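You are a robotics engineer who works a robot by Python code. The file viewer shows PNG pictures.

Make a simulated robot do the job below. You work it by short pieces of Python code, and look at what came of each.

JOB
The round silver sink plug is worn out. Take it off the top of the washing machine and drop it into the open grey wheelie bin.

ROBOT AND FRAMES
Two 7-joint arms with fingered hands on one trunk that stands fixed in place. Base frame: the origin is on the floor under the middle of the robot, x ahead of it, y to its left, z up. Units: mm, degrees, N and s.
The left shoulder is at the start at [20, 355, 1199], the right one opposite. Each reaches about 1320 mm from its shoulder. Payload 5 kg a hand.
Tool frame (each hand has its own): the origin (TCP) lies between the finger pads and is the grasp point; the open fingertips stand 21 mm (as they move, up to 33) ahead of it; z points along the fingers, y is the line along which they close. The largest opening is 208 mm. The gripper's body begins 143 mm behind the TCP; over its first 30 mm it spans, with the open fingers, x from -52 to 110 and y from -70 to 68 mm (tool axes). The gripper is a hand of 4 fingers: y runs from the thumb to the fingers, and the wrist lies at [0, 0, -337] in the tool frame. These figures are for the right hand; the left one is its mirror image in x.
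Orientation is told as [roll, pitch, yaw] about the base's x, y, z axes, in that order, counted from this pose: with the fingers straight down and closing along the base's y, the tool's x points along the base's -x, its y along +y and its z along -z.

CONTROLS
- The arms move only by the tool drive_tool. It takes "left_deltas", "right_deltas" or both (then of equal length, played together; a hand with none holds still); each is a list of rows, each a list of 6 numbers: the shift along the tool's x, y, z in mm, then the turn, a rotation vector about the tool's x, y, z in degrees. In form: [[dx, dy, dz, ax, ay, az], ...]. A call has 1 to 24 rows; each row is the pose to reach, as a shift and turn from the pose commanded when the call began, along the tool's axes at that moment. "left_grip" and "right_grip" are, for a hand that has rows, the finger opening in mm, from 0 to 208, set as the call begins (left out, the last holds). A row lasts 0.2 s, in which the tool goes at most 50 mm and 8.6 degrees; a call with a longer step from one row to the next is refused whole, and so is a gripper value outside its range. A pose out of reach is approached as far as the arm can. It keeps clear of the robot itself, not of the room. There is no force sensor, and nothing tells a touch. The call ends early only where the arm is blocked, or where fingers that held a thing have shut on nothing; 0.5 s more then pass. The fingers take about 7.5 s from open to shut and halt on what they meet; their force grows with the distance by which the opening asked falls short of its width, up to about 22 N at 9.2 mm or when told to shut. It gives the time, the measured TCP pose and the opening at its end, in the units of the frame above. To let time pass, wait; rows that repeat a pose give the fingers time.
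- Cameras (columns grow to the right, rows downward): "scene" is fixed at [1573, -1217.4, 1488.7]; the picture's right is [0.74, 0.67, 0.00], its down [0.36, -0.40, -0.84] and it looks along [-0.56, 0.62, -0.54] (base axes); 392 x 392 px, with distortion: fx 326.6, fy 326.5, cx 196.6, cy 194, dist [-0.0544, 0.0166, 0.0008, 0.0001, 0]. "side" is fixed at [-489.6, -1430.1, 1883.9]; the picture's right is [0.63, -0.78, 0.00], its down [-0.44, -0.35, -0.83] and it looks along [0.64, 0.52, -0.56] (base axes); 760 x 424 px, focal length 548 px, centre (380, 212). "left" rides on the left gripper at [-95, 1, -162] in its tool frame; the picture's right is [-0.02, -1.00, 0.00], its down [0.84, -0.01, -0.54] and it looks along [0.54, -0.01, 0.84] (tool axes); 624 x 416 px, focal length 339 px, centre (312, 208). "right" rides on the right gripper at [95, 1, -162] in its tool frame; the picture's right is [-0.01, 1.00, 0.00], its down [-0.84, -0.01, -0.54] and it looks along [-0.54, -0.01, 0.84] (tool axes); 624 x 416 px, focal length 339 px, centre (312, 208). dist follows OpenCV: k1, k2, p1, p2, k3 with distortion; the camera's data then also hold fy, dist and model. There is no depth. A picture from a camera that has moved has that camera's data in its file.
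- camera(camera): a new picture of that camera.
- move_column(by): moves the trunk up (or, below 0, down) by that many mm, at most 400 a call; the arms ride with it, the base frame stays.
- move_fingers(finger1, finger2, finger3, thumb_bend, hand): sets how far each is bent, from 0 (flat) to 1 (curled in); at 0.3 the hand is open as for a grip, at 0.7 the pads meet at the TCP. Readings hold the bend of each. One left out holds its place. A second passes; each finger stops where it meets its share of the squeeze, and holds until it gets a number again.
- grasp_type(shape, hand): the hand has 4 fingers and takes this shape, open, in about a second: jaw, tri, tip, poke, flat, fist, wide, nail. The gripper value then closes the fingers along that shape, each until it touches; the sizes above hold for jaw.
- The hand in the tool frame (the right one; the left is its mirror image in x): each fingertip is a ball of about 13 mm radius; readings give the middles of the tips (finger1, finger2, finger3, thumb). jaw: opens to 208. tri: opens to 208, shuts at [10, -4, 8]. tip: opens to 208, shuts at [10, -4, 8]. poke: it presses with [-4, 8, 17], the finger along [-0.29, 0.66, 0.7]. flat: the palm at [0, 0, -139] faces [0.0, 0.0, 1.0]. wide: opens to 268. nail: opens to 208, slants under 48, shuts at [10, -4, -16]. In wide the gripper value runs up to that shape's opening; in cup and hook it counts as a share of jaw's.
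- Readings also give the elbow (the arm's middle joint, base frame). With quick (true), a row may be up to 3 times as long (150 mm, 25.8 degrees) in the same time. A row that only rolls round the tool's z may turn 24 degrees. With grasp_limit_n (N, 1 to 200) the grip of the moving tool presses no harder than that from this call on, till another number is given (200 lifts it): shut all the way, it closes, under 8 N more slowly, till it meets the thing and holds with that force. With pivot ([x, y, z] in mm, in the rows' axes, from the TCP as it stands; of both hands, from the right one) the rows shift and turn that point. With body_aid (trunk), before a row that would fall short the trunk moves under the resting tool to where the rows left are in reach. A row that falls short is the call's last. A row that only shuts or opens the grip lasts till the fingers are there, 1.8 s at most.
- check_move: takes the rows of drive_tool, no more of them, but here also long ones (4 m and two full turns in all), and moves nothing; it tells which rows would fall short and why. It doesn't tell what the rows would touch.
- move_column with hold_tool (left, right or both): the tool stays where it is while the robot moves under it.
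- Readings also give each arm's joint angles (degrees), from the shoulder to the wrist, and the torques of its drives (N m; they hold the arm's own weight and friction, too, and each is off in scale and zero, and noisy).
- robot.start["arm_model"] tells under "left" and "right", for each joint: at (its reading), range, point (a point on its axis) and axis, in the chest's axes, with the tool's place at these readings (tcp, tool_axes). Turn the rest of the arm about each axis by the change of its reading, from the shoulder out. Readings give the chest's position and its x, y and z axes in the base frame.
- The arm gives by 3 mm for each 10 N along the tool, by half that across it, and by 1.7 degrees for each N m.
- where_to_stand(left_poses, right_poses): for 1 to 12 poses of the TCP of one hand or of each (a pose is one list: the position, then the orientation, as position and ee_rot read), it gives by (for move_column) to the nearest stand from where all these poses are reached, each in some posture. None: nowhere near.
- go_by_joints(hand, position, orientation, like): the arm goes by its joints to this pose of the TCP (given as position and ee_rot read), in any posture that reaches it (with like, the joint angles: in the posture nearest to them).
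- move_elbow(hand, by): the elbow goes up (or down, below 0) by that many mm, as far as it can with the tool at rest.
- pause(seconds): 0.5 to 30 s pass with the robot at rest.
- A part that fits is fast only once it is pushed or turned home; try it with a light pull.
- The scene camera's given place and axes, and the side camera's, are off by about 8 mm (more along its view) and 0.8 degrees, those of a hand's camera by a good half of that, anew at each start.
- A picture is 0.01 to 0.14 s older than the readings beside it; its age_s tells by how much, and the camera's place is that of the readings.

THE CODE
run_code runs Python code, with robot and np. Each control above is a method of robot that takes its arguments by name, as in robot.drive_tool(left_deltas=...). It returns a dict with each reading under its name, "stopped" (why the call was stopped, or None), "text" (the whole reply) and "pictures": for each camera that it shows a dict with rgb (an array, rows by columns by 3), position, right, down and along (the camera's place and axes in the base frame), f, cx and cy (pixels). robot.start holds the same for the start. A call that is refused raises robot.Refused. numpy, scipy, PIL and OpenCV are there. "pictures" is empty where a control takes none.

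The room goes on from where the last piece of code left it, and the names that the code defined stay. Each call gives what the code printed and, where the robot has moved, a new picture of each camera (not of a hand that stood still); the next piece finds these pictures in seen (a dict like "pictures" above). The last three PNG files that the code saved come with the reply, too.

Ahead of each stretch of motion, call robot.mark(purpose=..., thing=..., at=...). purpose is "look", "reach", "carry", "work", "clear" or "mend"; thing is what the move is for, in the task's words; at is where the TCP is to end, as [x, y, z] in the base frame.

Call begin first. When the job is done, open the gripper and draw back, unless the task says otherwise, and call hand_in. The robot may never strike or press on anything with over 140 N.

Request:
begin()

```text
The code runs in /workdir/runs/start0.
time_s: 0.0
left_position: [659.3, 141.2, 1139.3]
left_ee_rot: [0.0, 0.0, -10.8]
left_width: 207.7
left_shape: jaw
left_bend: [0.3, 0.3, 0.3, 0.3]
left_fingertips: [[-29.3, 116.6, 7.8], [28.3, 117.5, 8.2], [28.8, -116.5, 7.8], [-29.1, -116.6, 8.2]]
left_joint angles: [104.8, 26.4, -78.1, 93.0, -75.2, 107.3, -30.5]
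left_joint torques: [63.64, 3.62, 25.12, -8.67, 0.17, -0.08, -0.34]
left_elbow: [474.8, 548.7, 1326.5]
right_position: [651.1, -399.0, 1049.6]
right_ee_rot: [0.0, -0.1, -10.8]
right_width: 208.0
right_shape: jaw
right_bend: [0.3, 0.3, 0.3, 0.3]
right_fingertips: [[29.9, 116.5, 9.4], [-29.2, 116.1, 9.0], [-29.1, -116.0, 9.1], [28.7, -116.8, 7.7]]
right_joint angles: [88.0, 50.9, -65.4, 104.5, -85.2, 112.6, 155.1]
right_joint torques: [52.56, 0.17, 27.24, -0.49, 0.18, -0.16, -0.09]
right_elbow: [366.2, -729.1, 1201.5]
trunk travel left (down, up): [-577.0, 44.0]
chest position: [-0.4, 0.0, 1199.4]
chest axes: [[1.0, 0.0, -0.0007], [0.0, 1.0, 0.0], [0.0007, 0.0, 1.0]]
at 0 s; pictures: scene, right, left, side
```

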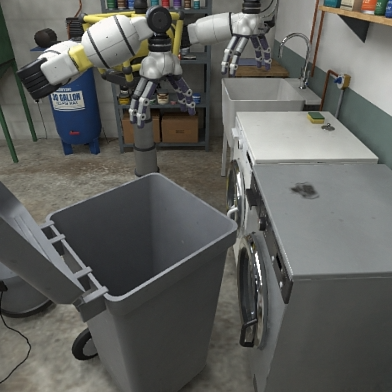

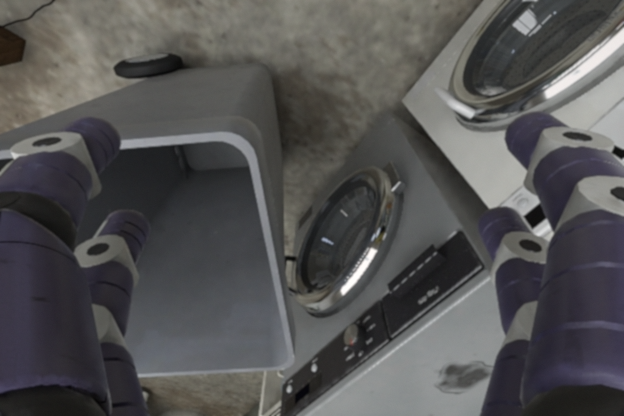

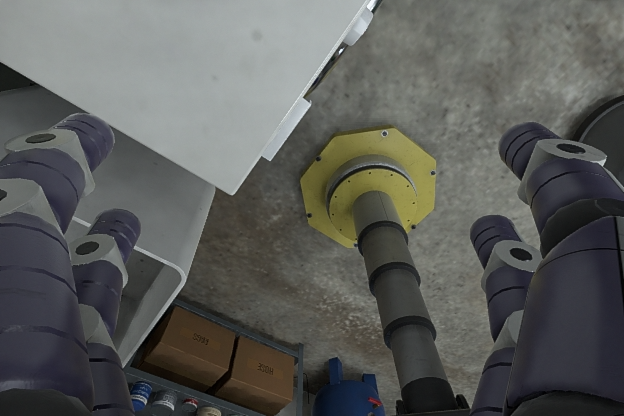

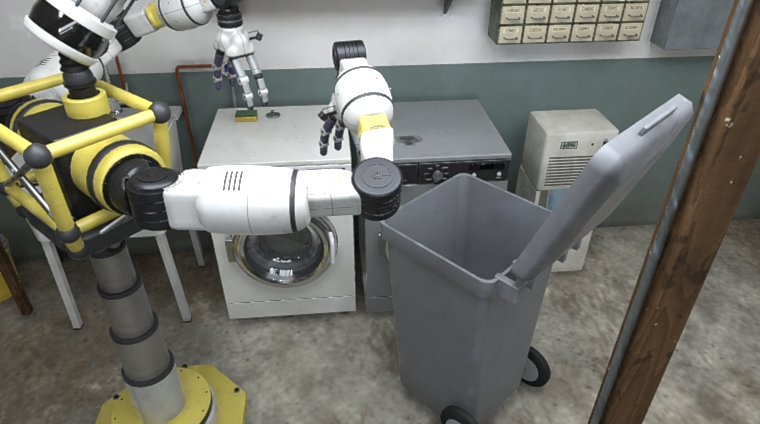

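```python
from PIL import Image
import cv2
P=robot.start['pictures']
for k,v in P.items():
    print(k,{a:b for a,b in v.items() if a!='rgb'})
def crop(im,box,s,name):
    I=Image.fromarray(im).crop(box); I=I.resize((I.width*s,I.height*s),Image.BICUBIC); I.save(name)
crop(P['scene']['rgb'],(285,95,355,150),12,'a.png')
crop(P['side']['rgb'],(220,90,300,140),12,'b.png')
print(robot.start['arm_model'])
print(robot.start.keys())
```

```text
scene {'position': array([ 1573. , -1217.4,  1488.7]), 'right': array([0.7422, 0.6701, 0.    ]), 'down': array([ 0.362 , -0.401 , -0.8415]), 'along': array([-0.5639,  0.6246, -0.5402]), 'f': 326.6, 'cx': 196.6, 'cy': 194.0, 'fy': 326.5, 'dist': array([-0.0544,  0.0166,  0.0008,  0.0001,  0.    ]), 'model': 'radial', 'age_s': 0.046}
right {'position': array([ 558. , -380.9, 1210.7]), 'right': array([0.202 , 0.9794, 0.0014]), 'down': array([ 0.8243, -0.1707,  0.5398]), 'along': array([ 0.5289, -0.108 , -0.8419]), 'f': 338.6, 'cx': 312.0, 'cy': 208.0, 'age_s': 0.046}
left {'position': array([ 753. ,  125.2, 1301.8]), 'right': array([-1.719e-01, -9.851e-01,  6.000e-04]), 'down': array([-0.8299,  0.1452,  0.5387]), 'along': array([-0.5308,  0.0921, -0.8426]), 'f': 338.6, 'cx': 312.0, 'cy': 208.0, 'age_s': 0.039}
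side {'position': array([ -489.6, -1430.1,  1883.9]), 'right': array([ 0.6257, -0.7801,  0.    ]), 'down': array([-0.4394, -0.3524, -0.8263]), 'along': array([ 0.6446,  0.517 , -0.5633]), 'f': 547.8, 'cx': 380.0, 'cy': 212.0, 'age_s': 0.046}
{'left': {'at': [104.83, 26.41, -78.1, 92.95, -75.16, 107.34, -30.55], 'range': [[-66.0, 170.0], [-23.0, 147.0], [-147.0, 147.0], [2.0, 144.0], [-164.0, 164.0], [-115.0, 115.0], [-172.0, 172.0]], 'point': [[20.0, 268.6, 0.0], [20.0, 355.3, 0.0], [152.4, 423.3, 35.0], [474.9, 549.4, 128.4], [556.4, 429.0, 182.4], [659.7, 141.8, 277.9], [659.7, 141.7, 222.9]], 'axis': [[0.0, -1.0, 0.0], [-0.2559, 0.0, 0.9667], [-0.8658, -0.4448, -0.2292], [0.3391, -0.1846, -0.9225], [-0.3229, 0.8981, -0.2985], [0.941, 0.3385, 0.0005], [-0.0006, 0.0002, 1.0]], 'slides': [False, False, False, False, False, False, False], 'tcp': [659.9, 141.7, -59.3], 'tool_axes': [[-0.9824, 0.1867, -0.0007], [0.1867, 0.9824, 0.0], [0.0006, -0.0002, -1.0]]}, 'right': {'at': [88.04, 50.87, -65.43, 104.47, -85.25, 112.57, 155.06], 'range': [[-66.0, 170.0], [-23.0, 147.0], [-147.0, 147.0], [2.0, 144.0], [-164.0, 164.0], [-115.0, 115.0], [-172.0, 172.0]], 'point': [[20.0, -268.6, 0.0], [20.0, -355.3, 0.0], [116.5, -473.9, -3.3], [368.2, -729.3, 3.5], [478.7, -639.1, 64.2], [651.1, -399.4, 187.2], [651.1, -399.3, 132.2]], 'axis': [[0.0, -1.0, 0.0], [-0.0343, 0.0, -0.9994], [0.6306, -0.7758, -0.0216], [-0.2912, -0.2624, 0.92], [0.539, 0.7495, 0.3844], [-0.8118, 0.5839, -0.0003], [0.0006, 0.0003, -1.0]], 'slides': [False, False, False, False, False, False, False], 'tcp': [651.3, -399.3, -150.0], 'tool_axes': [[-0.9823, 0.1871, -0.0006], [0.1871, 0.9823, 0.0004], [0.0006, 0.0003, -1.0]]}}
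dict_keys(['stopped', 'text', 'time_s', 'left_position', 'left_ee_rot', 'left_width', 'left_shape', 'left_bend', 'left_fingertips', 'left_joint angles', 'left_joint torques', 'left_elbow', 'right_position', 'right_ee_rot', 'right_width', 'right_shape', 'right_bend', 'right_fingertips', 'right_joint angles', 'right_joint torques', 'right_elbow', 'trunk travel left (down, up)', 'chest position', 'chest axes', 'pictures', 'arm_model'])
at 0 s; pictures: a.png, b.png
```

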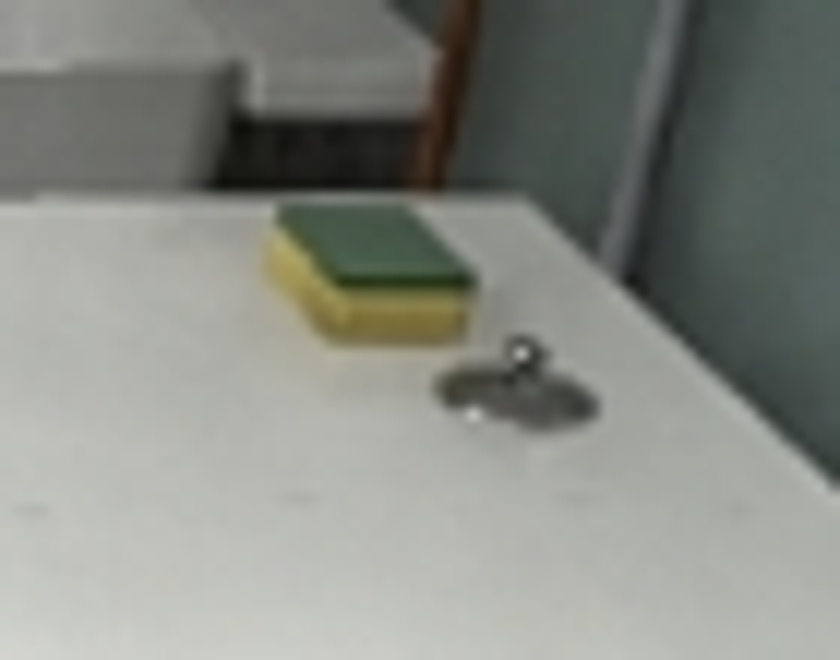

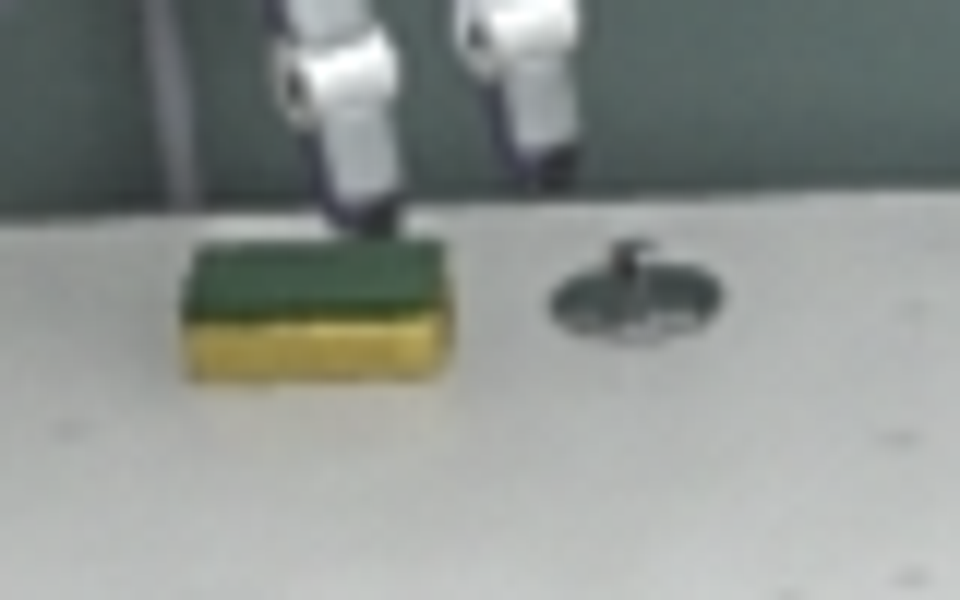

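```python
def ray(c,u,v):
    if 'dist' in c:
        K=np.array([[c['f'],0,c['cx']],[0,c['fy'],c['cy']],[0,0,1]])
        x,y=cv2.undistortPoints(np.array([[[u,v]]],float),K,np.array(c['dist']))[0,0]
    else:
        x,y=(u-c['cx'])/c['f'],(v-c['cy'])/c['f']
    d=x*np.array(c['right'])+y*np.array(c['down'])+np.array(c['along'])
    return np.array(c['position'],float),d/np.linalg.norm(d)
def tri(*rs):
    A=np.zeros((3,3));b=np.zeros(3)
    for o,d in rs:
        M=np.eye(3)-np.outer(d,d);A+=M;b+=M@o
    p=np.linalg.solve(A,b)
    return p.round(1),[round(float(np.linalg.norm(np.cross(p-o,d))),1) for o,d in rs]
def onz(c,u,v,z):
    o,d=ray(c,u,v);return (o+d*(z-o[2])/d[2]).round(1)
def proj(c,p):
    q=np.array(p,float)-c['position'];x,y,z=q@c['right'],q@c['down'],q@c['along']
    if 'dist' in c:
        K=np.array([[c['f'],0,c['cx']],[0,c['fy'],c['cy']],[0,0,1]])
        return cv2.projectPoints(np.array([[x,y,z]]),np.zeros(3),np.zeros(3),K,np.array(c['dist']))[0][0,0]
    return np.array([c['cx']+c['f']*x/z,c['cy']+c['f']*y/z])
S,D=P['scene'],P['side']
print('knob',tri(ray(S,285+523/12,95+353/12),ray(D,220+630/12,90+255/12)))
print('disc',tri(ray(S,285+517/12,95+398/12),ray(D,220+636/12,90+300/12)))
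print('sponge top',tri(ray(S,285+375/12,95+243/12),ray(D,220+315/12,90+275/12)))
crop(S['rgb'],(0,0,392,392),3,'a.png')
crop(D['rgb'],(180,60,560,330),3,'b.png')
crop(P['right']['rgb'],(400,330,520,416),8,'c.png')
```

```text
knob (array([1010.5,  402.9,  879. ]), [18.7, 18.7])
disc (array([1011.8,  404.3,  859.2]), [18.2, 18.2])
sponge top (array([912.6, 465.9, 887.8]), [19.1, 19.1])
at 0 s; pictures: a.png, b.png, c.png
```

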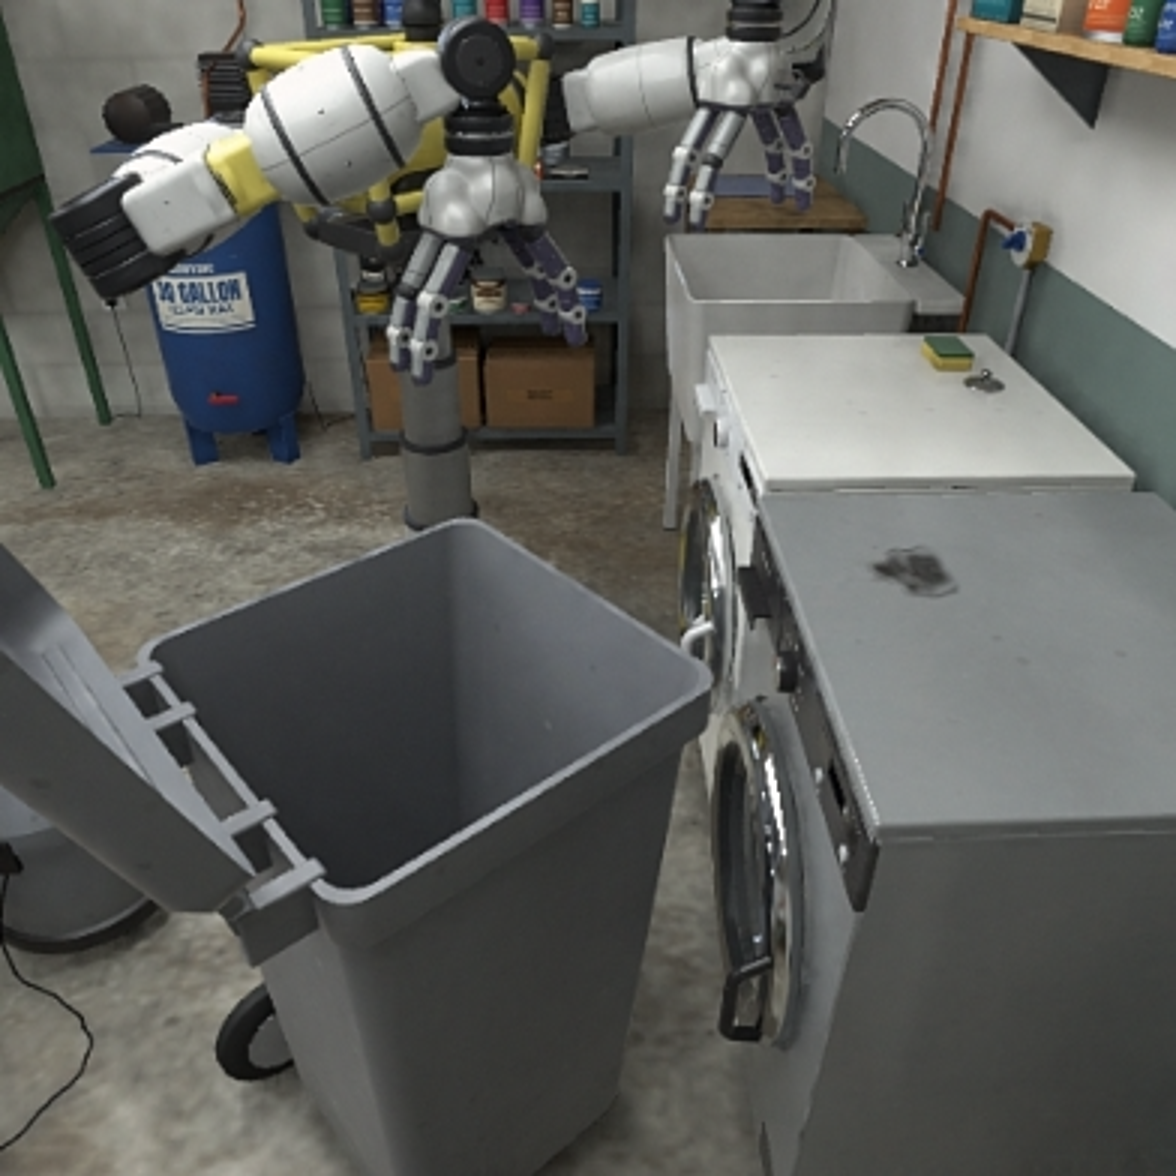

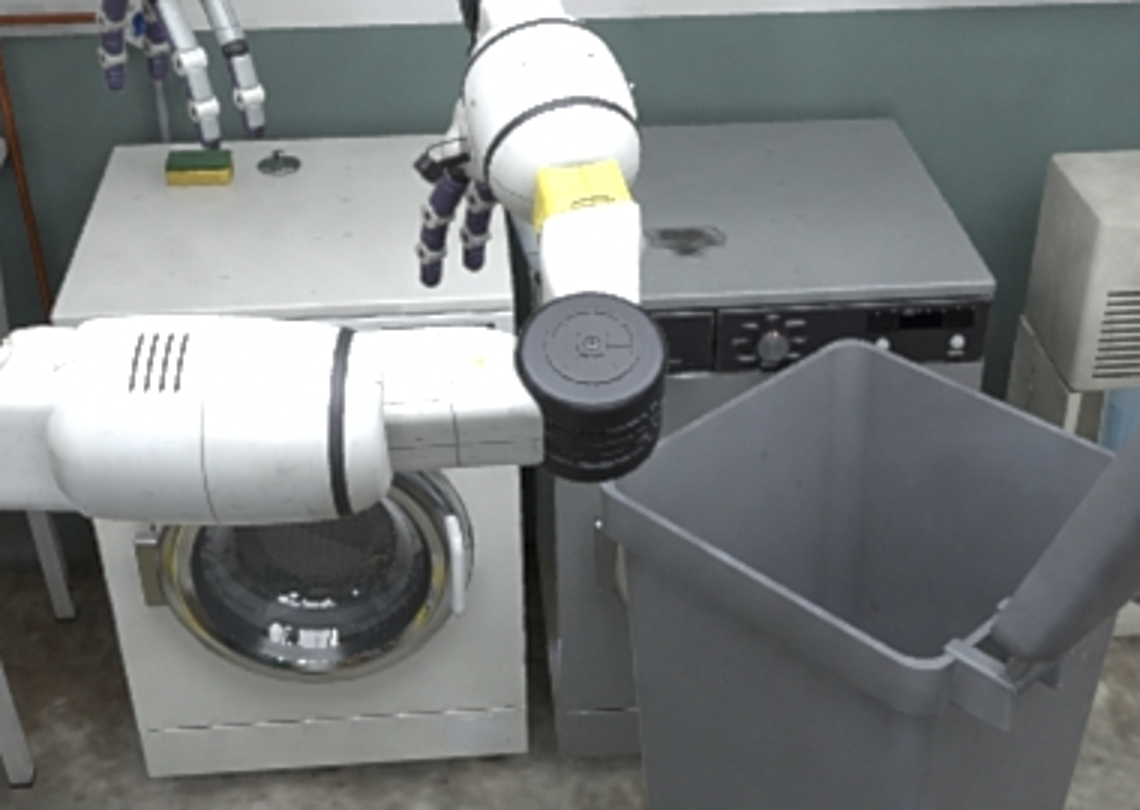

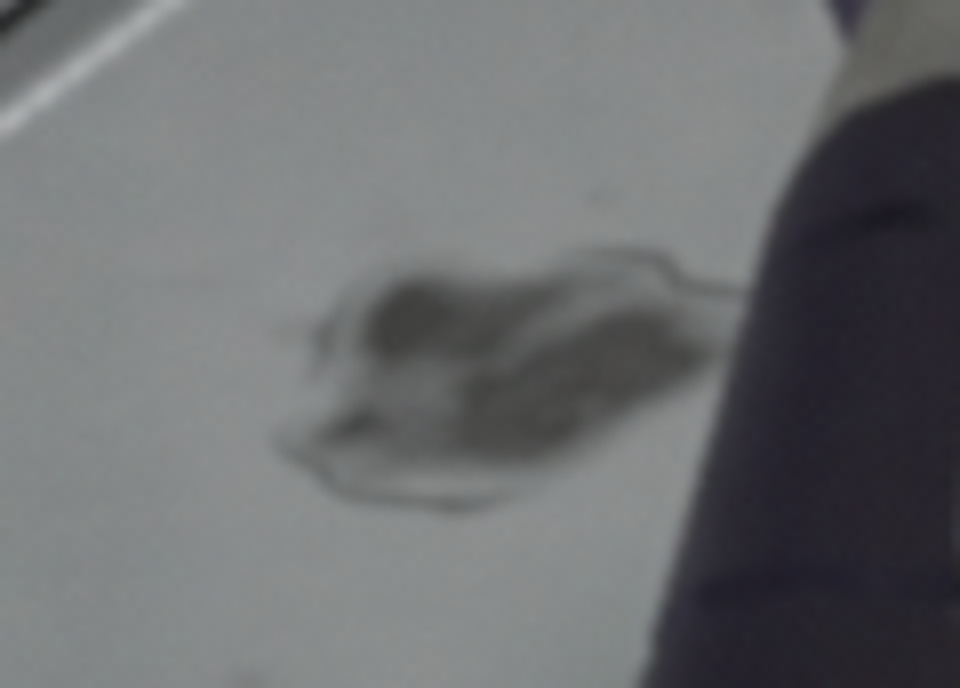

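```python
from scipy.spatial.transform import Rotation as Rot
R0=np.diag([-1.,1,-1])
def Rm(e): return Rot.from_euler('xyz',e,degrees=True).as_matrix()@R0
def eul(R): return Rot.from_matrix(R@R0.T).as_euler('xyz',degrees=True)
L,Rc=P['left'],P['right']
sc=lambda x,y:(x/3,y/3)
sd=lambda x,y:(180+x/3,60+y/3)
print('washer FL',tri(ray(S,*sc(709,337)),ray(D,*sd(52,320)),ray(L,232,195)))
print('washer FL SL',tri(ray(S,*sc(709,337)),ray(L,232,195)))
print('washer FL DL',tri(ray(D,*sd(52,320)),ray(L,232,195)))
print('washer BL',tri(ray(S,*sc(987,334)),ray(D,*sd(114,146))))
print('washer FR',tri(ray(S,*sc(765,481)),ray(D,*sd(514,305))))
print('stain',tri(ray(S,*sc(915,570)),ray(D,*sd(685,240)),ray(Rc,400+520/8,330+380/8)))
print('bin A',tri(ray(S,*sc(464,520)),ray(D,*sd(604,485)),ray(Rc,243,140)))
print('bin B',tri(ray(S,*sc(708,680)),ray(D,*sd(850,341)),ray(Rc,290,366)))
print('bin C',tri(ray(S,*sc(140,655)),ray(D,*sd(920,668))))
for z in (900,930,960): print('bin D',onz(S,*sc(345,900),z))
from PIL import ImageDraw
st=robot.start
for c,box,s,n in ((S,(110,0,290,140),6,'a.png'),(D,(195,10,375,170),6,'b.png')):
    I=Image.fromarray(c['rgb']).crop(box);I=I.resize((I.width*s,I.height*s),Image.BICUBIC);dr=ImageDraw.Draw(I)
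    for h in('left','right'):
        for t in st[h+'_fingertips']:
            p=np.array(st[h+'_position'])+Rm(st[h+'_ee_rot'])@np.array(t)
            u,v=proj(c,p);u=(u-box[0])*s;v=(v-box[1])*s
            dr.ellipse((u-3,v-3,u+3,v+3),fill='red')
            print(n,h,p.round(0),round(u),round(v))
    I.save(n)
```

```text
washer FL (array([513.7, 289. , 853.5]), [20.3, 21.3, 2.4])
washer FL SL (array([527. , 281.3, 878.4]), [1.2, 1.2])
washer FL DL (array([511.5, 291.3, 834.5]), [7.9, 7.9])
washer BL (array([905.4, 666. , 857.8]), [20.8, 20.8])
washer FR (array([ 923.7, -142.4,  846.2]), [20.0, 20.0])
stain (array([1195.3, -225.9,  856.3]), [14.5, 15.3, 2.0])
bin A (array([ 680.4, -488.7,  839.6]), [15.1, 16.7, 3.5])
bin B (array([1121.4, -539.2,  838.1]), [10.3, 12.5, 2.9])
bin C (array([ 624.9, -920.4,  835.7]), [8.6, 8.6])
bin D [1116.5 -983.1  900. ]
bin D [1139.8 -995.1  930. ]
bin D [ 1163. -1007.   960.]
a.png left [ 710.  250. 1132.] 936 435
a.png left [ 654.  262. 1131.] 886 423
a.png left [ 609.   32. 1132.] 676 460
a.png left [ 666.   21. 1131.] 726 475
a.png right [ 644. -279. 1040.] 432 680
a.png right [ 702. -290. 1041.] 481 703
a.png right [ 658. -518. 1041.] 175 781
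a.png right [ 601. -508. 1042.] 130 753
b.png left [ 710.  250. 1132.] 219 420
b.png left [ 654.  262. 1131.] 134 443
b.png left [ 609.   32. 1132.] 321 557
b.png left [ 666.   21. 1131.] 409 532
b.png right [ 644. -279. 1040.] 765 835
b.png right [ 702. -290. 1041.] 852 803
b.png right [ 658. -518. 1041.] 1123 961
b.png right [ 601. -508. 1042.] 1037 997
at 0 s; pictures: a.png, b.png
```

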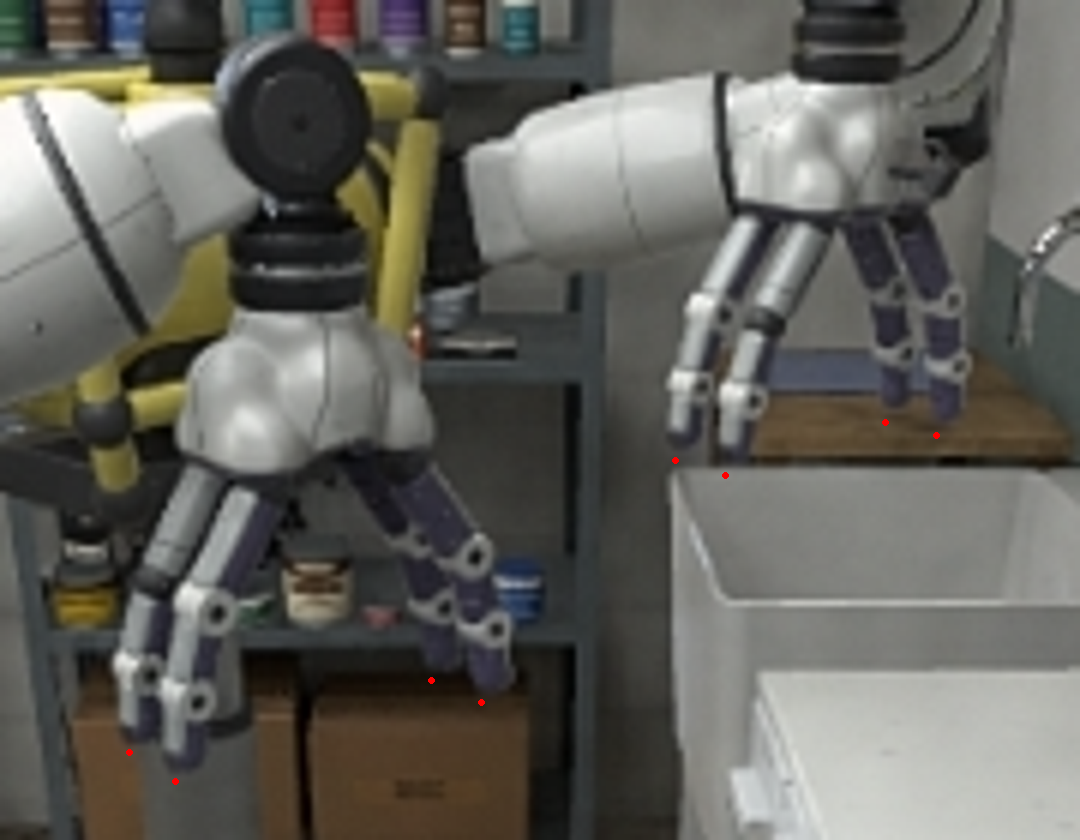

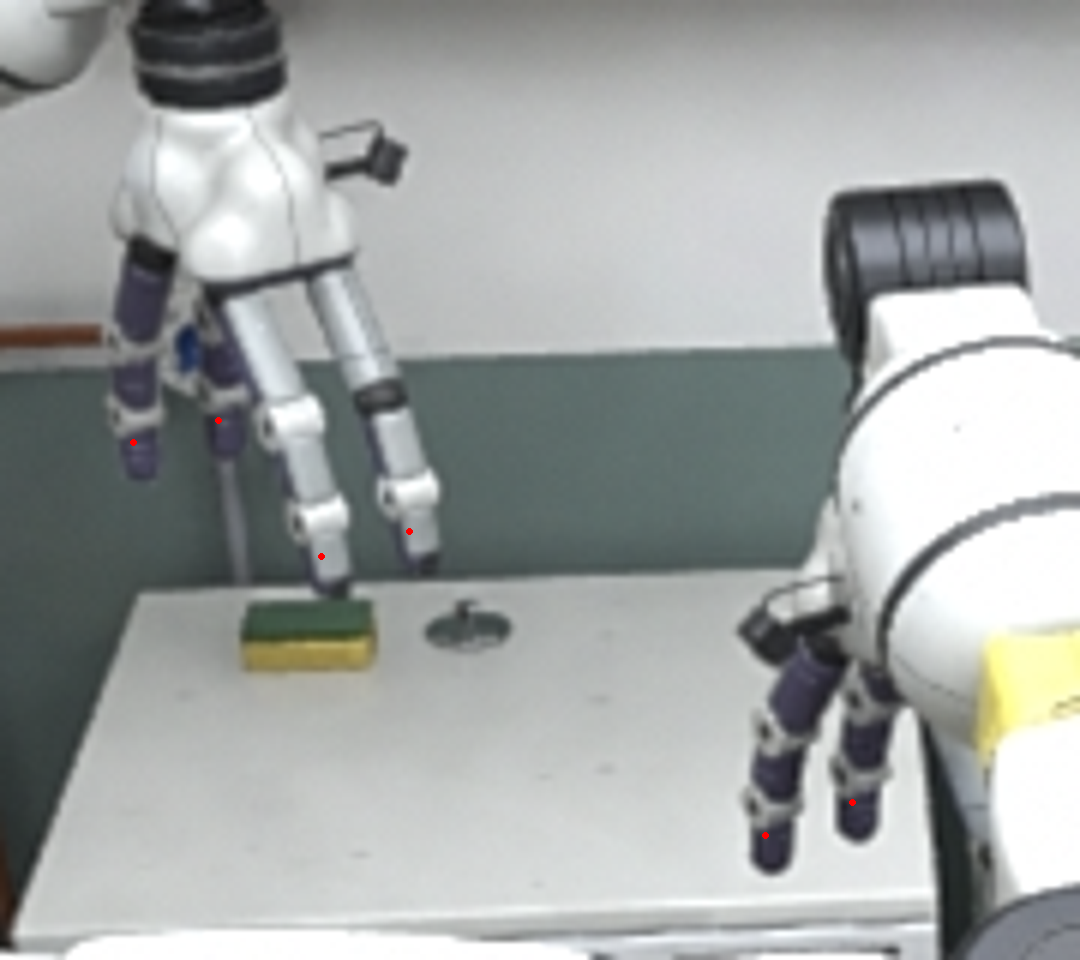

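```python
from scipy.optimize import least_squares
def adj(c,x):
    c=dict(c);R=Rot.from_rotvec(np.radians(x[3:])).as_matrix()
    c['position']=c['position']+x[:3]
    for k in('right','down','along'):c[k]=R@c[k]
    return c
tips={h:[np.array(st[h+'_position'])+Rm(st[h+'_ee_rot'])@np.array(t) for t in st[h+'_fingertips']] for h in('left','right')}
a=lambda x,y:(110+x/6,y/6); b=lambda x,y:(195+x/6,10+y/6)
known=[(0,tips['left'][0],a(946,406)),(0,tips['left'][1],a(895,393)),(0,tips['left'][2],a(684,432)),(0,tips['left'][3],a(735,447)),
(0,tips['right'][0],a(442,652)),(0,tips['right'][1],a(492,673)),(0,tips['right'][2],a(184,752)),(0,tips['right'][3],a(140,724)),
(1,tips['left'][0],b(226,443)),(1,tips['left'][1],b(141,464)),(1,tips['left'][2],b(331,579)),(1,tips['left'][3],b(420,556)),(1,tips['right'][0],b(771,854)),(1,tips['right'][1],b(857,822))]
pts={'knob':[(0,(285+523/12,95+353/12)),(1,(220+632/12,90+255/12))],
'disc':[(0,(285+517/12,95+398/12)),(1,(220+636/12,90+302/12))],
'sponge':[(0,(285+375/12,95+243/12)),(1,(220+315/12,90+275/12))],
'FL':[(0,sc(709,337)),(1,sd(52,320)),(2,(232,195))],
'BL':[(0,sc(987,334)),(1,sd(114,146))],
'FR':[(0,sc(765,481)),(1,sd(514,302))],
'stain':[(0,sc(915,570)),(1,sd(685,240)),(3,(465,377.5))],
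'A':[(0,sc(464,520)),(1,sd(604,485)),(3,(243,140))],
'B':[(0,sc(708,680)),(1,sd(850,341)),(3,(290,366))],
'C':[(0,sc(140,655)),(1,sd(920,668))]}
C0=[S,D,L,Rc]
names=list(pts)
x0=np.concatenate([np.zeros(24)]+[tri(*[ray(C0[i],*uv) for i,uv in pts[n]])[0] for n in names])
def res(x):
    cs=[adj(C0[i],x[6*i:6*i+6]) for i in range(4)];r=[]
    for i in range(4):
        s=1 if i<2 else .55
        r+=list(x[6*i:6*i+3]/(7*s))+list(x[6*i+3:6*i+6]/(.6*s))
    for i,p,uv in known:r+=list((proj(cs[i],p)-uv)/.6)
    for j,n in enumerate(names):
        for i,uv in pts[n]:r+=list((proj(cs[i],x[24+3*j:27+3*j])-uv)/(2 if n in 'ABC' else .7))
    return np.array(r)
o=least_squares(res,x0);print(o.cost,o.x[:24].reshape(4,6).round(2))
for j,n in enumerate(names):print(n,o.x[24+3*j:27+3*j].round(1))
S2,D2,L2,R2=[adj(C0[i],o.x[6*i:6*i+6]) for i in range(4)]
print('D',onz(S2,*sc(345,900),838))
zt=856
print('disc ends',onz(D2,220+550/12,90+305/12,zt),onz(D2,220+724/12,90+297/12,zt),onz(S2,285+434/12,95+388/12,zt),onz(S2,285+600/12,95+407/12,zt))
print('sponge',[onz(D2,220+x/12,90+y/12,zt+30) for x,y in((197,243),(443,238),(450,305),(183,315))])
print('sponge',[onz(S2,285+x/12,95+y/12,zt+30) for x,y in((408,205),(478,275),(335,278),(277,205))])
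I=Image.fromarray(L['rgb']).resize((1248,832),Image.BICUBIC);dr=ImageDraw.Draw(I)
for p in tips['left']:
    u,v=proj(L,p)*2;r=2*13*339/np.linalg.norm(p-L['position']);dr.ellipse((u-r,v-r,u+r,v+r),outline='red')
I.save('a.png')
```

```text
4.58617370325978 [[-1.65 -4.54 -2.75 -0.46 -0.47  0.1 ]
 [-2.6  -1.73  3.84  0.27 -0.13  0.03]
 [ 0.7  -1.91 -1.07 -0.13 -0.07  0.04]
 [-1.36  0.   -0.93 -0.01  0.14  0.05]]
knob [1012.   405.4  874.1]
disc [1013.1  407.6  853.6]
sponge [913.4 469.4 882.1]
FL [513.4 289.7 846.3]
BL [906.1 670.9 851.4]
FR [ 927.2 -142.5  844. ]
stain [1198.  -225.3  852.9]
A [ 683.2 -489.2  833.4]
B [1125.2 -540.   834.9]
C [ 633.  -922.8  831.8]
D [1078.4 -972.5  838. ]
disc ends [988.3 428.1 856. ] [1034.6  381.8  856. ] [984.5 385.2 856. ] [1046.3  414.5  856. ]
sponge [array([900.4, 521.2, 886. ]), array([961.2, 452.2, 886. ]), array([922.2, 403. , 886. ]), array([855.1, 473.2, 886. ])]
sponge [array([907.3, 515. , 886. ]), array([969.8, 449.2, 886. ]), array([925.1, 401.3, 886. ]), array([863. , 472.5, 886. ])]
at 0 s; pictures: a.png
```

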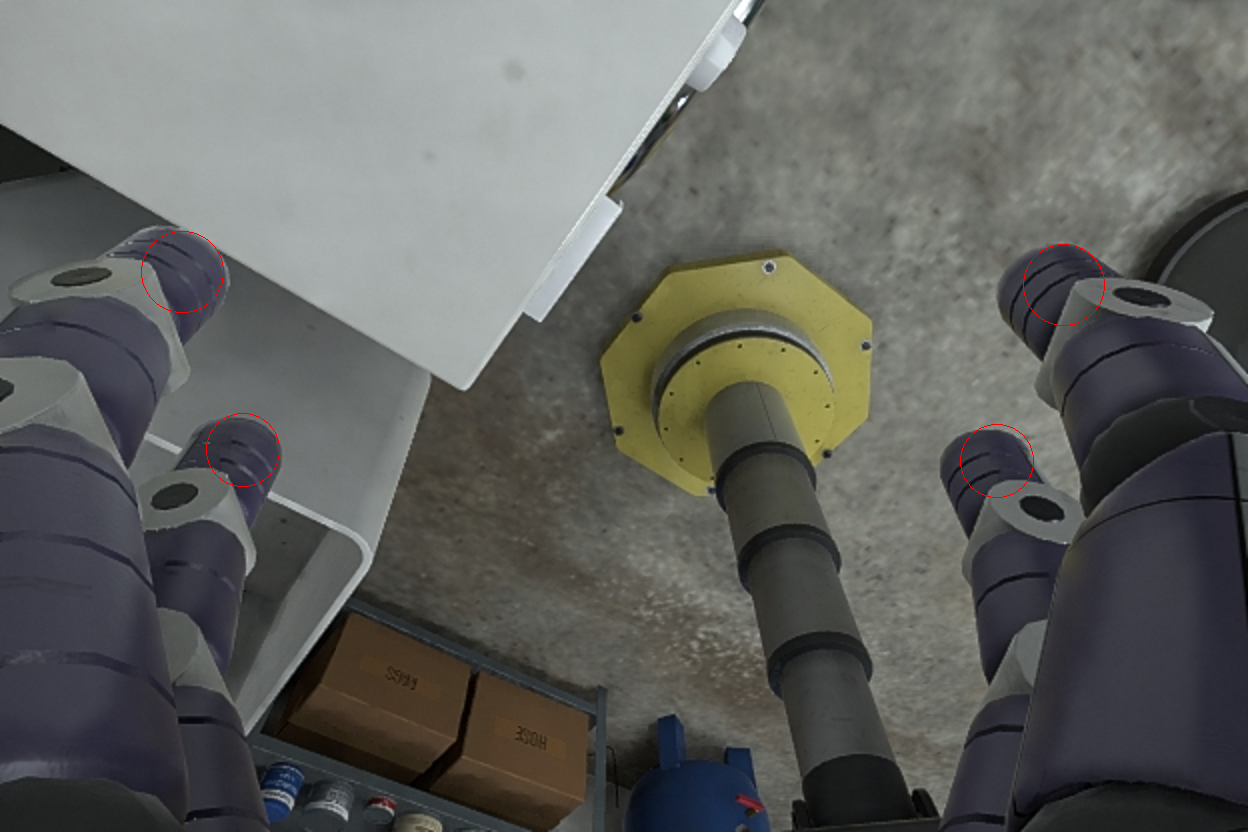

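```python
AM=robot.start['arm_model']
def fk(h,q,zc=1199.4):
    m=AM[h];R=np.eye(3);t=np.zeros(3);ps=[]
    for i in range(7):
        p=np.array(m['point'][i]);ax=np.array(m['axis'][i]);ax=ax/np.linalg.norm(ax)
        ps.append(R@p+t+[0,0,zc])
        Ri=Rot.from_rotvec(ax*np.radians(q[i]-m['at'][i])).as_matrix()
        t=R@(p-Ri@p)+t;R=R@Ri
    return R@np.array(m['tcp'])+t+[0,0,zc],R@np.array(m['tool_axes']).T,ps
A_,B_,C_=np.array([683,-489.]),np.array([1125,-540.]),np.array([633,-923.])
e1=(B_-A_)/np.linalg.norm(B_-A_);e2=(C_-A_)/np.linalg.norm(C_-A_)
from scipy.optimize import minimize
def marg(p):return (p[:2]-A_)@e1,(p[:2]-A_)@e2
for zc in (1199,1100,1000):
  for zz in (920,1000):
    bd=[(a+3,b-3) for a,b in AM['left']['range']]
    r=minimize(lambda x:-x[7],np.array([85,-15,-80,50,0,10,0,0.]),bounds=bd+[(None,None)],constraints=[{'type':'ineq','fun':lambda x:np.array(marg(fk('left',x,zc)[0]))-x[7]},{'type':'eq','fun':lambda x:fk('left',x,zc)[0][2]-zz}],method='SLSQP',options={'maxiter':300})
    p,R,ps=fk('left',r.x,zc);print(zc,zz,r.x.round(0),p.round(0),R[:,2].round(2))
def lean(az,t,yaw):
    # fingers lean by t toward azimuth az
    ax=np.array([np.sin(np.radians(az)),-np.cos(np.radians(az)),0])
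    return Rot.from_rotvec(ax*np.radians(t)).as_matrix()@Rm([0,0,yaw])
for t in (0,4,8,12):
    print(t,robot.where_to_stand(left_poses=[[1012,406,870]+list(eul(lean(3,t,-30)))])['text'])
for t in (45,55,65,75):
    print('R',t,robot.where_to_stand(right_poses=[[1012,406,880]+list(eul(lean(47,t,227)))])['text'])
for p in ([750,-560,950],[770,-580,950],[790,-600,950]):
  for t in (60,75,88):
    print('L',p,t,robot.where_to_stand(left_poses=[p+list(eul(lean(-70,t,-70)))])['text'])
```

```text
1199 920 [ 69. -20. -90.  50.  -1.  -5.  -0.  94.] [ 765. -593.  920.] [ 0.38 -0.91 -0.14]
1199 1000 [ 75. -20. -90.  52.  -1.  -5.  -0. 101.] [ 772. -601. 1000.] [ 0.37 -0.92 -0.1 ]
1100 920 [ 77. -20. -90.  52.  -1.  -5.  -0. 102.] [ 773. -602.  920.] [ 0.37 -0.92 -0.09]
1100 1000 [ 82. -20. -90.  53.  -1.  -5.  -0. 106.] [ 776. -607. 1000.] [ 0.36 -0.93 -0.05]
1000 920 [ 84. -20. -90.  53.  -1.  -5.  -0. 107.] [ 777. -607.  920.] [ 0.36 -0.93 -0.04]
1000 1000 [ 90. -20. -90.  53.  -1.  -5.  -0. 108.] [ 778. -609. 1000.] [ 0.36 -0.93  0.  ]
0 by: None
4 by: None
8 by: None
12 by: 0.0
R 45 by: None
R 55 by: None
R 65 by: None
R 75 by: -500.0
L [750, -560, 950] 60 by: None
L [750, -560, 950] 75 by: None
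L [750, -560, 950] 88 by: -400.0
L [770, -580, 950] 60 by: None
L [770, -580, 950] 75 by: None
L [770, -580, 950] 88 by: 0.0
L [790, -600, 950] 60 by: None
L [790, -600, 950] 75 by: None
L [790, -600, 950] 88 by: None
at 0 s; pictures: scene, side
```

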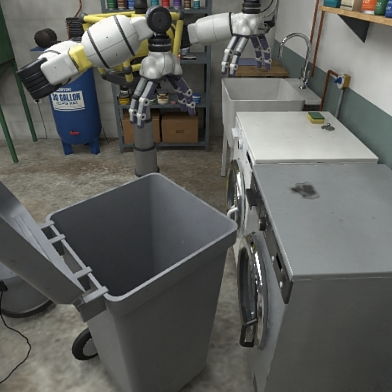

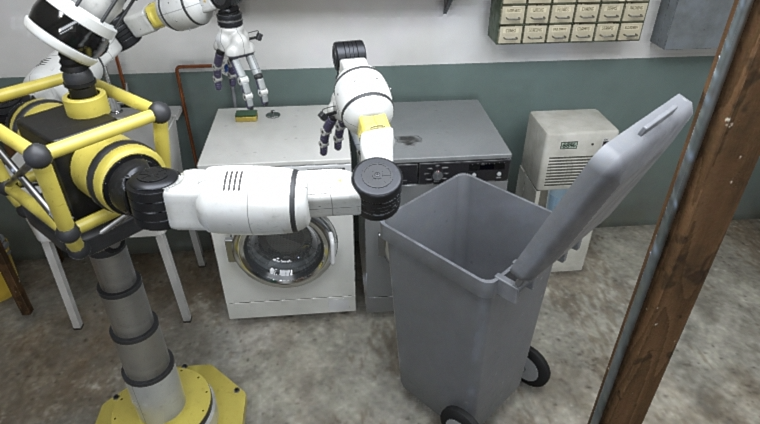

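```python
n=np.array([.722,.692,0]);pl=np.array([1012,406,850.])
v=tri(ray(S2,*sc(1016,242)),ray(D2,*b(188,348)));print('valve',v,(v[0]-pl)@n)
v=tri(ray(S2,*sc(1093,127)),ray(D2,445,13));print('bracket tip',v,(v[0]-pl)@n)
v=tri(ray(S2,*sc(988,213)),ray(D2,178,67));print('pipe',v,(v[0]-pl)@n)
for z in (1350,1400,1450):
    print(z,[(onz(S2,*sc(*q),z),((onz(S2,*sc(*q),z)-pl)@n).round()) for q in((958,28),(1170,72))])
for q in ((130,148),(180,144),(222,141),(240,150),(248,168),(268,265),(286,352),(270,367),(150,372)):
    print(q,onz(R2,*q,835))
crop(D['rgb'],(150,0,560,130),3,'a.png')
crop(S['rgb'],(262,0,392,130),7,'b.png')
```

```text
valve (array([ 944.5,  607.8, 1048.6]), [2.0, 2.0]) 90.91059999999996
bracket tip (array([1297.6, -302.9, 1364. ]), [2.6, 2.6]) -284.35560000000004
pipe (array([ 815.9,  787.1, 1049.8]), [1.7, 1.7]) 122.13699999999999
1350 [(array([ 554.4, 1091.1, 1350. ]), np.float64(144.0)), (array([1157.4,  461.1, 1350. ]), np.float64(143.0))]
1400 [(array([ 928.4,  240.4, 1400. ]), np.float64(-175.0)), (array([1309.6, -157.9, 1400. ]), np.float64(-175.0))]
1450 [(array([1302.4, -610.3, 1450. ]), np.float64(-494.0)), (array([1461.9, -776.9, 1450. ]), np.float64(-494.0))]
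(130, 148) [ 665.4 -622.1  835. ]
(180, 144) [ 672.6 -562.3  835. ]
(222, 141) [ 679.  -512.9  835. ]
(240, 150) [ 693.9 -495.8  835. ]
(248, 168) [ 718.4 -493.6  835. ]
(268, 265) [ 875.2 -512.1  835. ]
(286, 352) [1082.7 -536.5  835. ]
(270, 367) [1121.1 -576.9  835. ]
(150, 372) [1090.5 -804.3  835. ]
at 0 s; pictures: a.png, b.png
```

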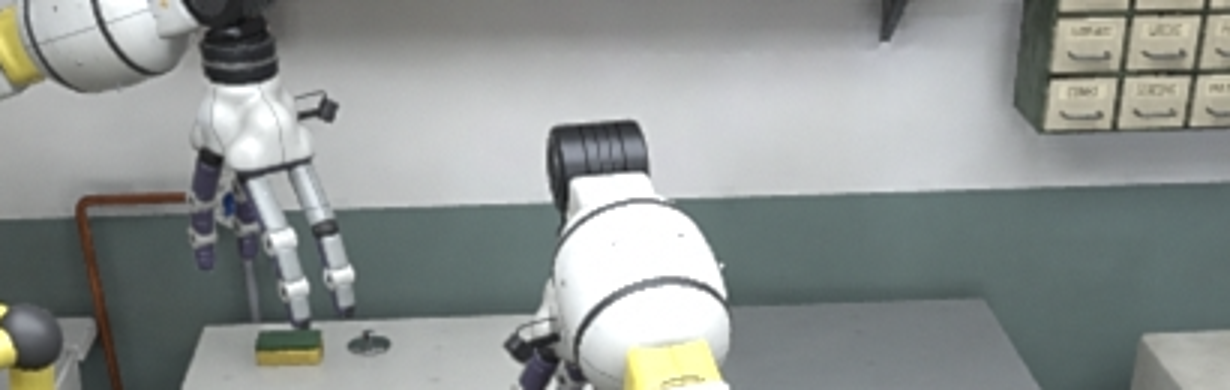

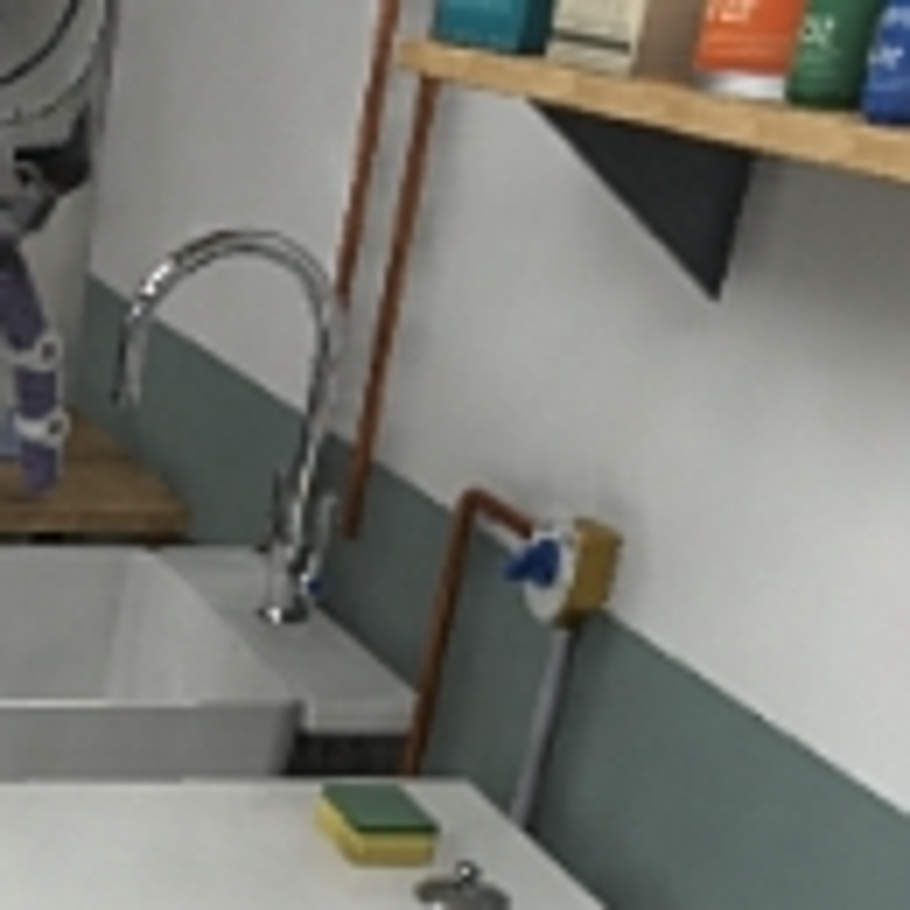

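```python
def onn(c,u,v,dn):
    o_,d=ray(c,u,v);return (o_+d*(dn-(o_-pl)@n)/(d@n)).round(0)
s7=lambda x,y:(262+x/7,y/7)
for dn in (130,150,170):
    print(dn,'paint',onn(S2,*s7(620,614),dn),onn(S2,*s7(908,815),dn),onn(D2,280,69.5,dn),onn(D2,500,63,dn))
    print('  bracket tip',onn(S2,*s7(718,300),dn),onn(D2,445,14,dn),'top',onn(S2,*s7(755,155),dn))
for dn in (0,-30,-60,-100,-140):
    print(dn,'shelf front lower edge',onn(S2,*s7(403,70),dn),onn(S2,*s7(908,182),dn),'upper',onn(S2,*s7(403,42),dn),'bracket front',onn(S2,*s7(525,98),dn))
```

```text
130 paint [1022.  584. 1029.] [1306.  287. 1022.] [1134.  467. 1022.] [1849. -279. 1020.]
  bracket tip [1043.  562. 1252.] [1656.  -78. 1252.] top [1044.  560. 1343.]
150 paint [1009.  626. 1018.] [1300.  322. 1012.] [1147.  482. 1015.] [1867. -270. 1013.]
  bracket tip [1031.  603. 1247.] [1673.  -67. 1247.] top [1032.  602. 1339.]
170 paint [ 996.  668. 1007.] [1294.  358. 1001.] [1160.  497. 1008.] [1886. -261. 1006.]
  bracket tip [1018.  645. 1241.] [1690.  -56. 1242.] top [1020.  644. 1336.]
0 shelf front lower edge [ 727.  704. 1370.] [1236.  173. 1368.] upper [ 720.  711. 1388.] bracket front [ 894.  529. 1368.]
-30 shelf front lower edge [ 762.  624. 1374.] [1250.  115. 1372.] upper [ 755.  631. 1392.] bracket front [ 922.  456. 1373.]
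-60 shelf front lower edge [ 797.  544. 1379.] [1264.   57. 1377.] upper [ 790.  551. 1397.] bracket front [ 950.  384. 1378.]
-100 shelf front lower edge [ 844.  437. 1386.] [1282.  -20. 1384.] upper [ 838.  444. 1402.] bracket front [ 988.  287. 1384.]
-140 shelf front lower edge [ 890.  331. 1392.] [1301.  -98. 1390.] upper [ 885.  337. 1407.] bracket front [1025.  190. 1391.]
at 0 s; pictures: none, as the robot has not moved
```

```python
from scipy.spatial.transform import Slerp
last=robot.start
def pose(h,r=None):
    r=r or last
    return np.array(r[h+'_position'],float),Rm(r[h+'_ee_rot'])
def rows_of(p0,Ra,ps,Rs):
    return [[float(v) for v in np.r_[Ra.T@(p-p0),np.degrees(Rot.from_matrix(Ra.T@R).as_rotvec())]] for p,R in zip(ps,Rs)]
def ease(N):
    t=np.arange(1,N+1)/N
    return .25*t+.75*(3*t**2-2*t**3)
def bez(cp,s):
    cp=[np.array(c,float) for c in cp]
    while len(cp)>1: cp=[a_*(1-s)+b_*s for a_,b_ in zip(cp[:-1],cp[1:])]
    return cp[0]
def path(p0,Ra,cps,Rb,N):
    s=ease(N);sl=Slerp([0,1],Rot.from_matrix([Ra,Rb]))
    return [bez([p0]+cps,x) for x in s],list(sl(np.clip(s,0,1)).as_matrix())
p0,Ra=pose('left')
Rg=lean(0,13,0)
ps,Rs=path(p0,Ra,[[820,260,970],[952,368,955]],Rg,16)
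for p,R in zip(ps,Rs):
    w=p-337*R[:,2];print(p.round(),'wrist n',round((w-pl)@n),'z',round(w[2]))
rows1=rows_of(p0,Ra,ps,Rs)
ex=rows_of(p0,Ra,[np.array(q,float) for q in([975,388,940],[995,406,915],[1002,406,878],[1012,406,878])],[Rg]*4)
print(robot.check_move(left_deltas=rows1+ex)['text'])
```

```text
[ 667.  147. 1131.] wrist n -430 z 1468
[ 680.  156. 1118.] wrist n -416 z 1455
[ 696.  169. 1102.] wrist n -398 z 1439
[ 716.  184. 1083.] wrist n -377 z 1420
[ 738.  200. 1064.] wrist n -353 z 1400
[ 763.  219. 1044.] wrist n -327 z 1380
[ 788.  238. 1025.] wrist n -300 z 1361
[ 813.  257. 1009.] wrist n -273 z 1343
[838. 277. 994.] wrist n -246 z 1328
[861. 295. 982.] wrist n -221 z 1315
[884. 313. 972.] wrist n -197 z 1305
[904. 329. 965.] wrist n -176 z 1297
[921. 343. 961.] wrist n -157 z 1291
[935. 354. 958.] wrist n -142 z 1287
[946. 363. 956.] wrist n -131 z 1285
[952. 368. 955.] wrist n -124 z 1283
every row is in reach
left fingertips at the last pose, as now bent (base frame): [[1042.0, 524.0, 877.0], [986.0, 524.0, 864.0], [986.0, 290.0, 864.0], [1043.0, 290.0, 877.0]]
at 0 s; pictures: scene, side
```

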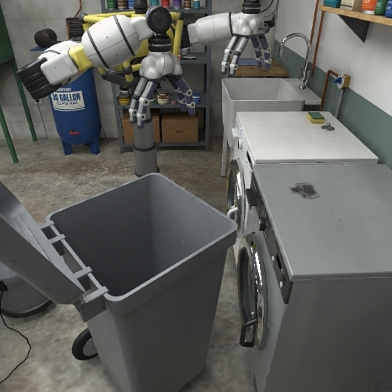

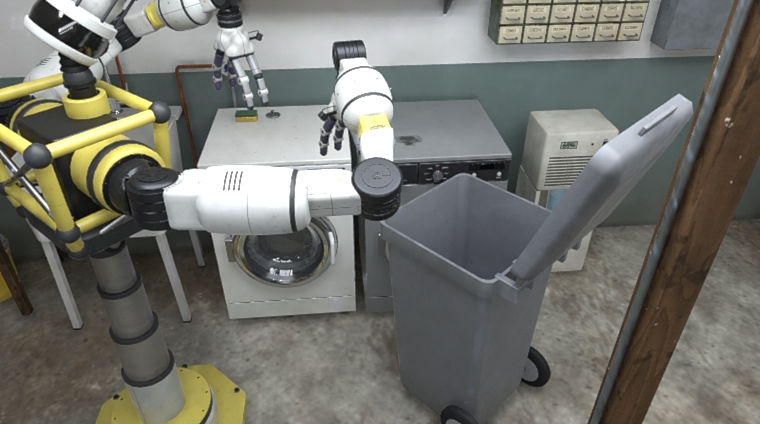

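```python
robot.mark(purpose='reach',thing='round silver sink plug',at=[1012,406,878])
last=robot.grasp_type(shape='tip',hand='left');print(last['left_fingertips'],last['left_bend'])
last=robot.drive_tool(left_deltas=rows1,left_grip=60);print(last['text'])
r1=last
```

```text
[[-29.3, 116.6, 7.8], [28.3, 117.5, 8.2], [28.8, -116.5, 7.8], [-29.1, -116.6, 8.2]] [0.3, 0.3, 0.3, 0.3]
time_s: 4.6
left_position: [951.8, 370.3, 955.1]
left_ee_rot: [0.0, -12.8, 0.0]
left_width: 59.6
left_shape: tip
left_bend: [0.59, 0.59, 0.59, 0.58]
left_fingertips: [[-29.2, 42.3, 8.5], [29.9, 41.8, 9.1], [28.8, -42.0, 7.6], [-29.5, -42.8, 7.6]]
left_joint angles: [96.2, 32.7, -90.8, 66.4, -93.5, 83.7, -56.0]
left_joint torques: [77.76, 0.76, 24.76, -3.58, -0.25, -0.97, -0.09]
left_elbow: [467.7, 599.5, 1244.5]
right_position: [651.0, -398.9, 1049.6]
right_ee_rot: [0.0, -0.1, -10.8]
right_width: 208.0
right_shape: jaw
right_bend: [0.3, 0.3, 0.3, 0.3]
right_fingertips: [[29.9, 116.5, 9.4], [-29.2, 116.1, 9.0], [-29.1, -116.0, 9.1], [28.7, -116.8, 7.7]]
right_joint angles: [88.1, 50.9, -65.4, 104.5, -85.2, 112.6, 155.1]
right_joint torques: [53.44, -0.34, 26.14, 0.5, 0.39, 0.09, -0.14]
right_elbow: [365.9, -730.2, 1201.1]
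left joints allow a turn about the tool's z of: [110.0, -230.0]
trunk travel left (down, up): [-577.0, 44.0]
chest position: [-0.3, 0.1, 1198.9]
chest axes: [[1.0, 0.0, -0.0007], [0.0, 1.0, -0.0001], [0.0007, 0.0001, 1.0]]
at 5 s; pictures: scene, left, side
```

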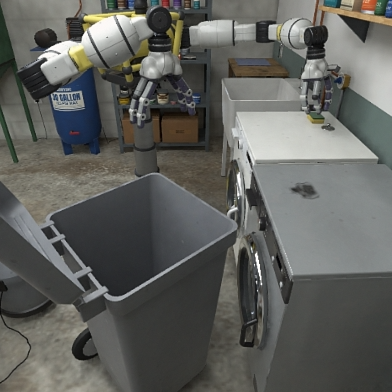

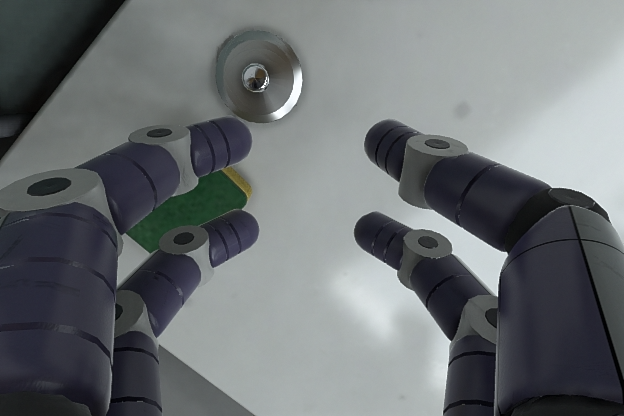

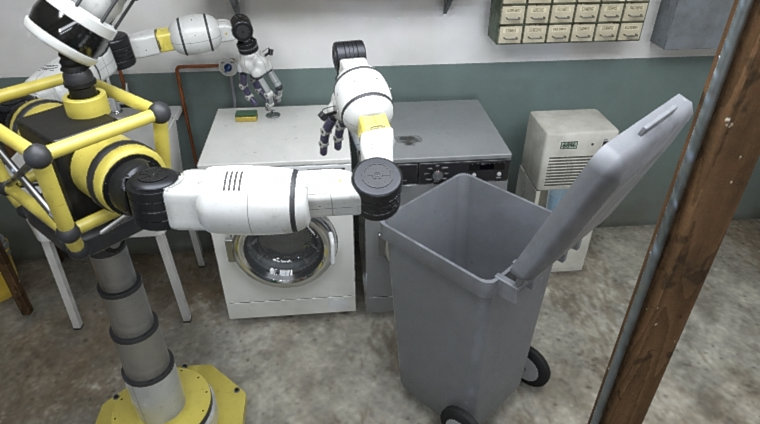

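```python
V1=seen['left'];S1=seen['scene'];D1=seen['side']
print({k:v for k,v in V1.items() if k!='rgb'})
crop(V1['rgb'],(200,15,320,135),8,'a.png')
# average several fixed camera pictures to cut grain
sa=np.mean([robot.camera(camera='scene')['pictures']['scene']['rgb'].astype(float) for _ in range(4)],0).astype(np.uint8)
crop(sa,(295,85,345,140),18,'b.png')
crop(D1['rgb'],(230,70,300,130),14,'c.png')
```

```text
{'position': array([1008.1,  370.6, 1133.5]), 'right': array([ 0.015 , -0.9999,  0.0039]), 'down': array([-0.9414, -0.0128,  0.3371]), 'along': array([-0.337 , -0.0087, -0.9414]), 'f': 338.6, 'cx': 312.0, 'cy': 208.0, 'age_s': 0.045}
at 5 s; pictures: a.png, b.png, c.png
```

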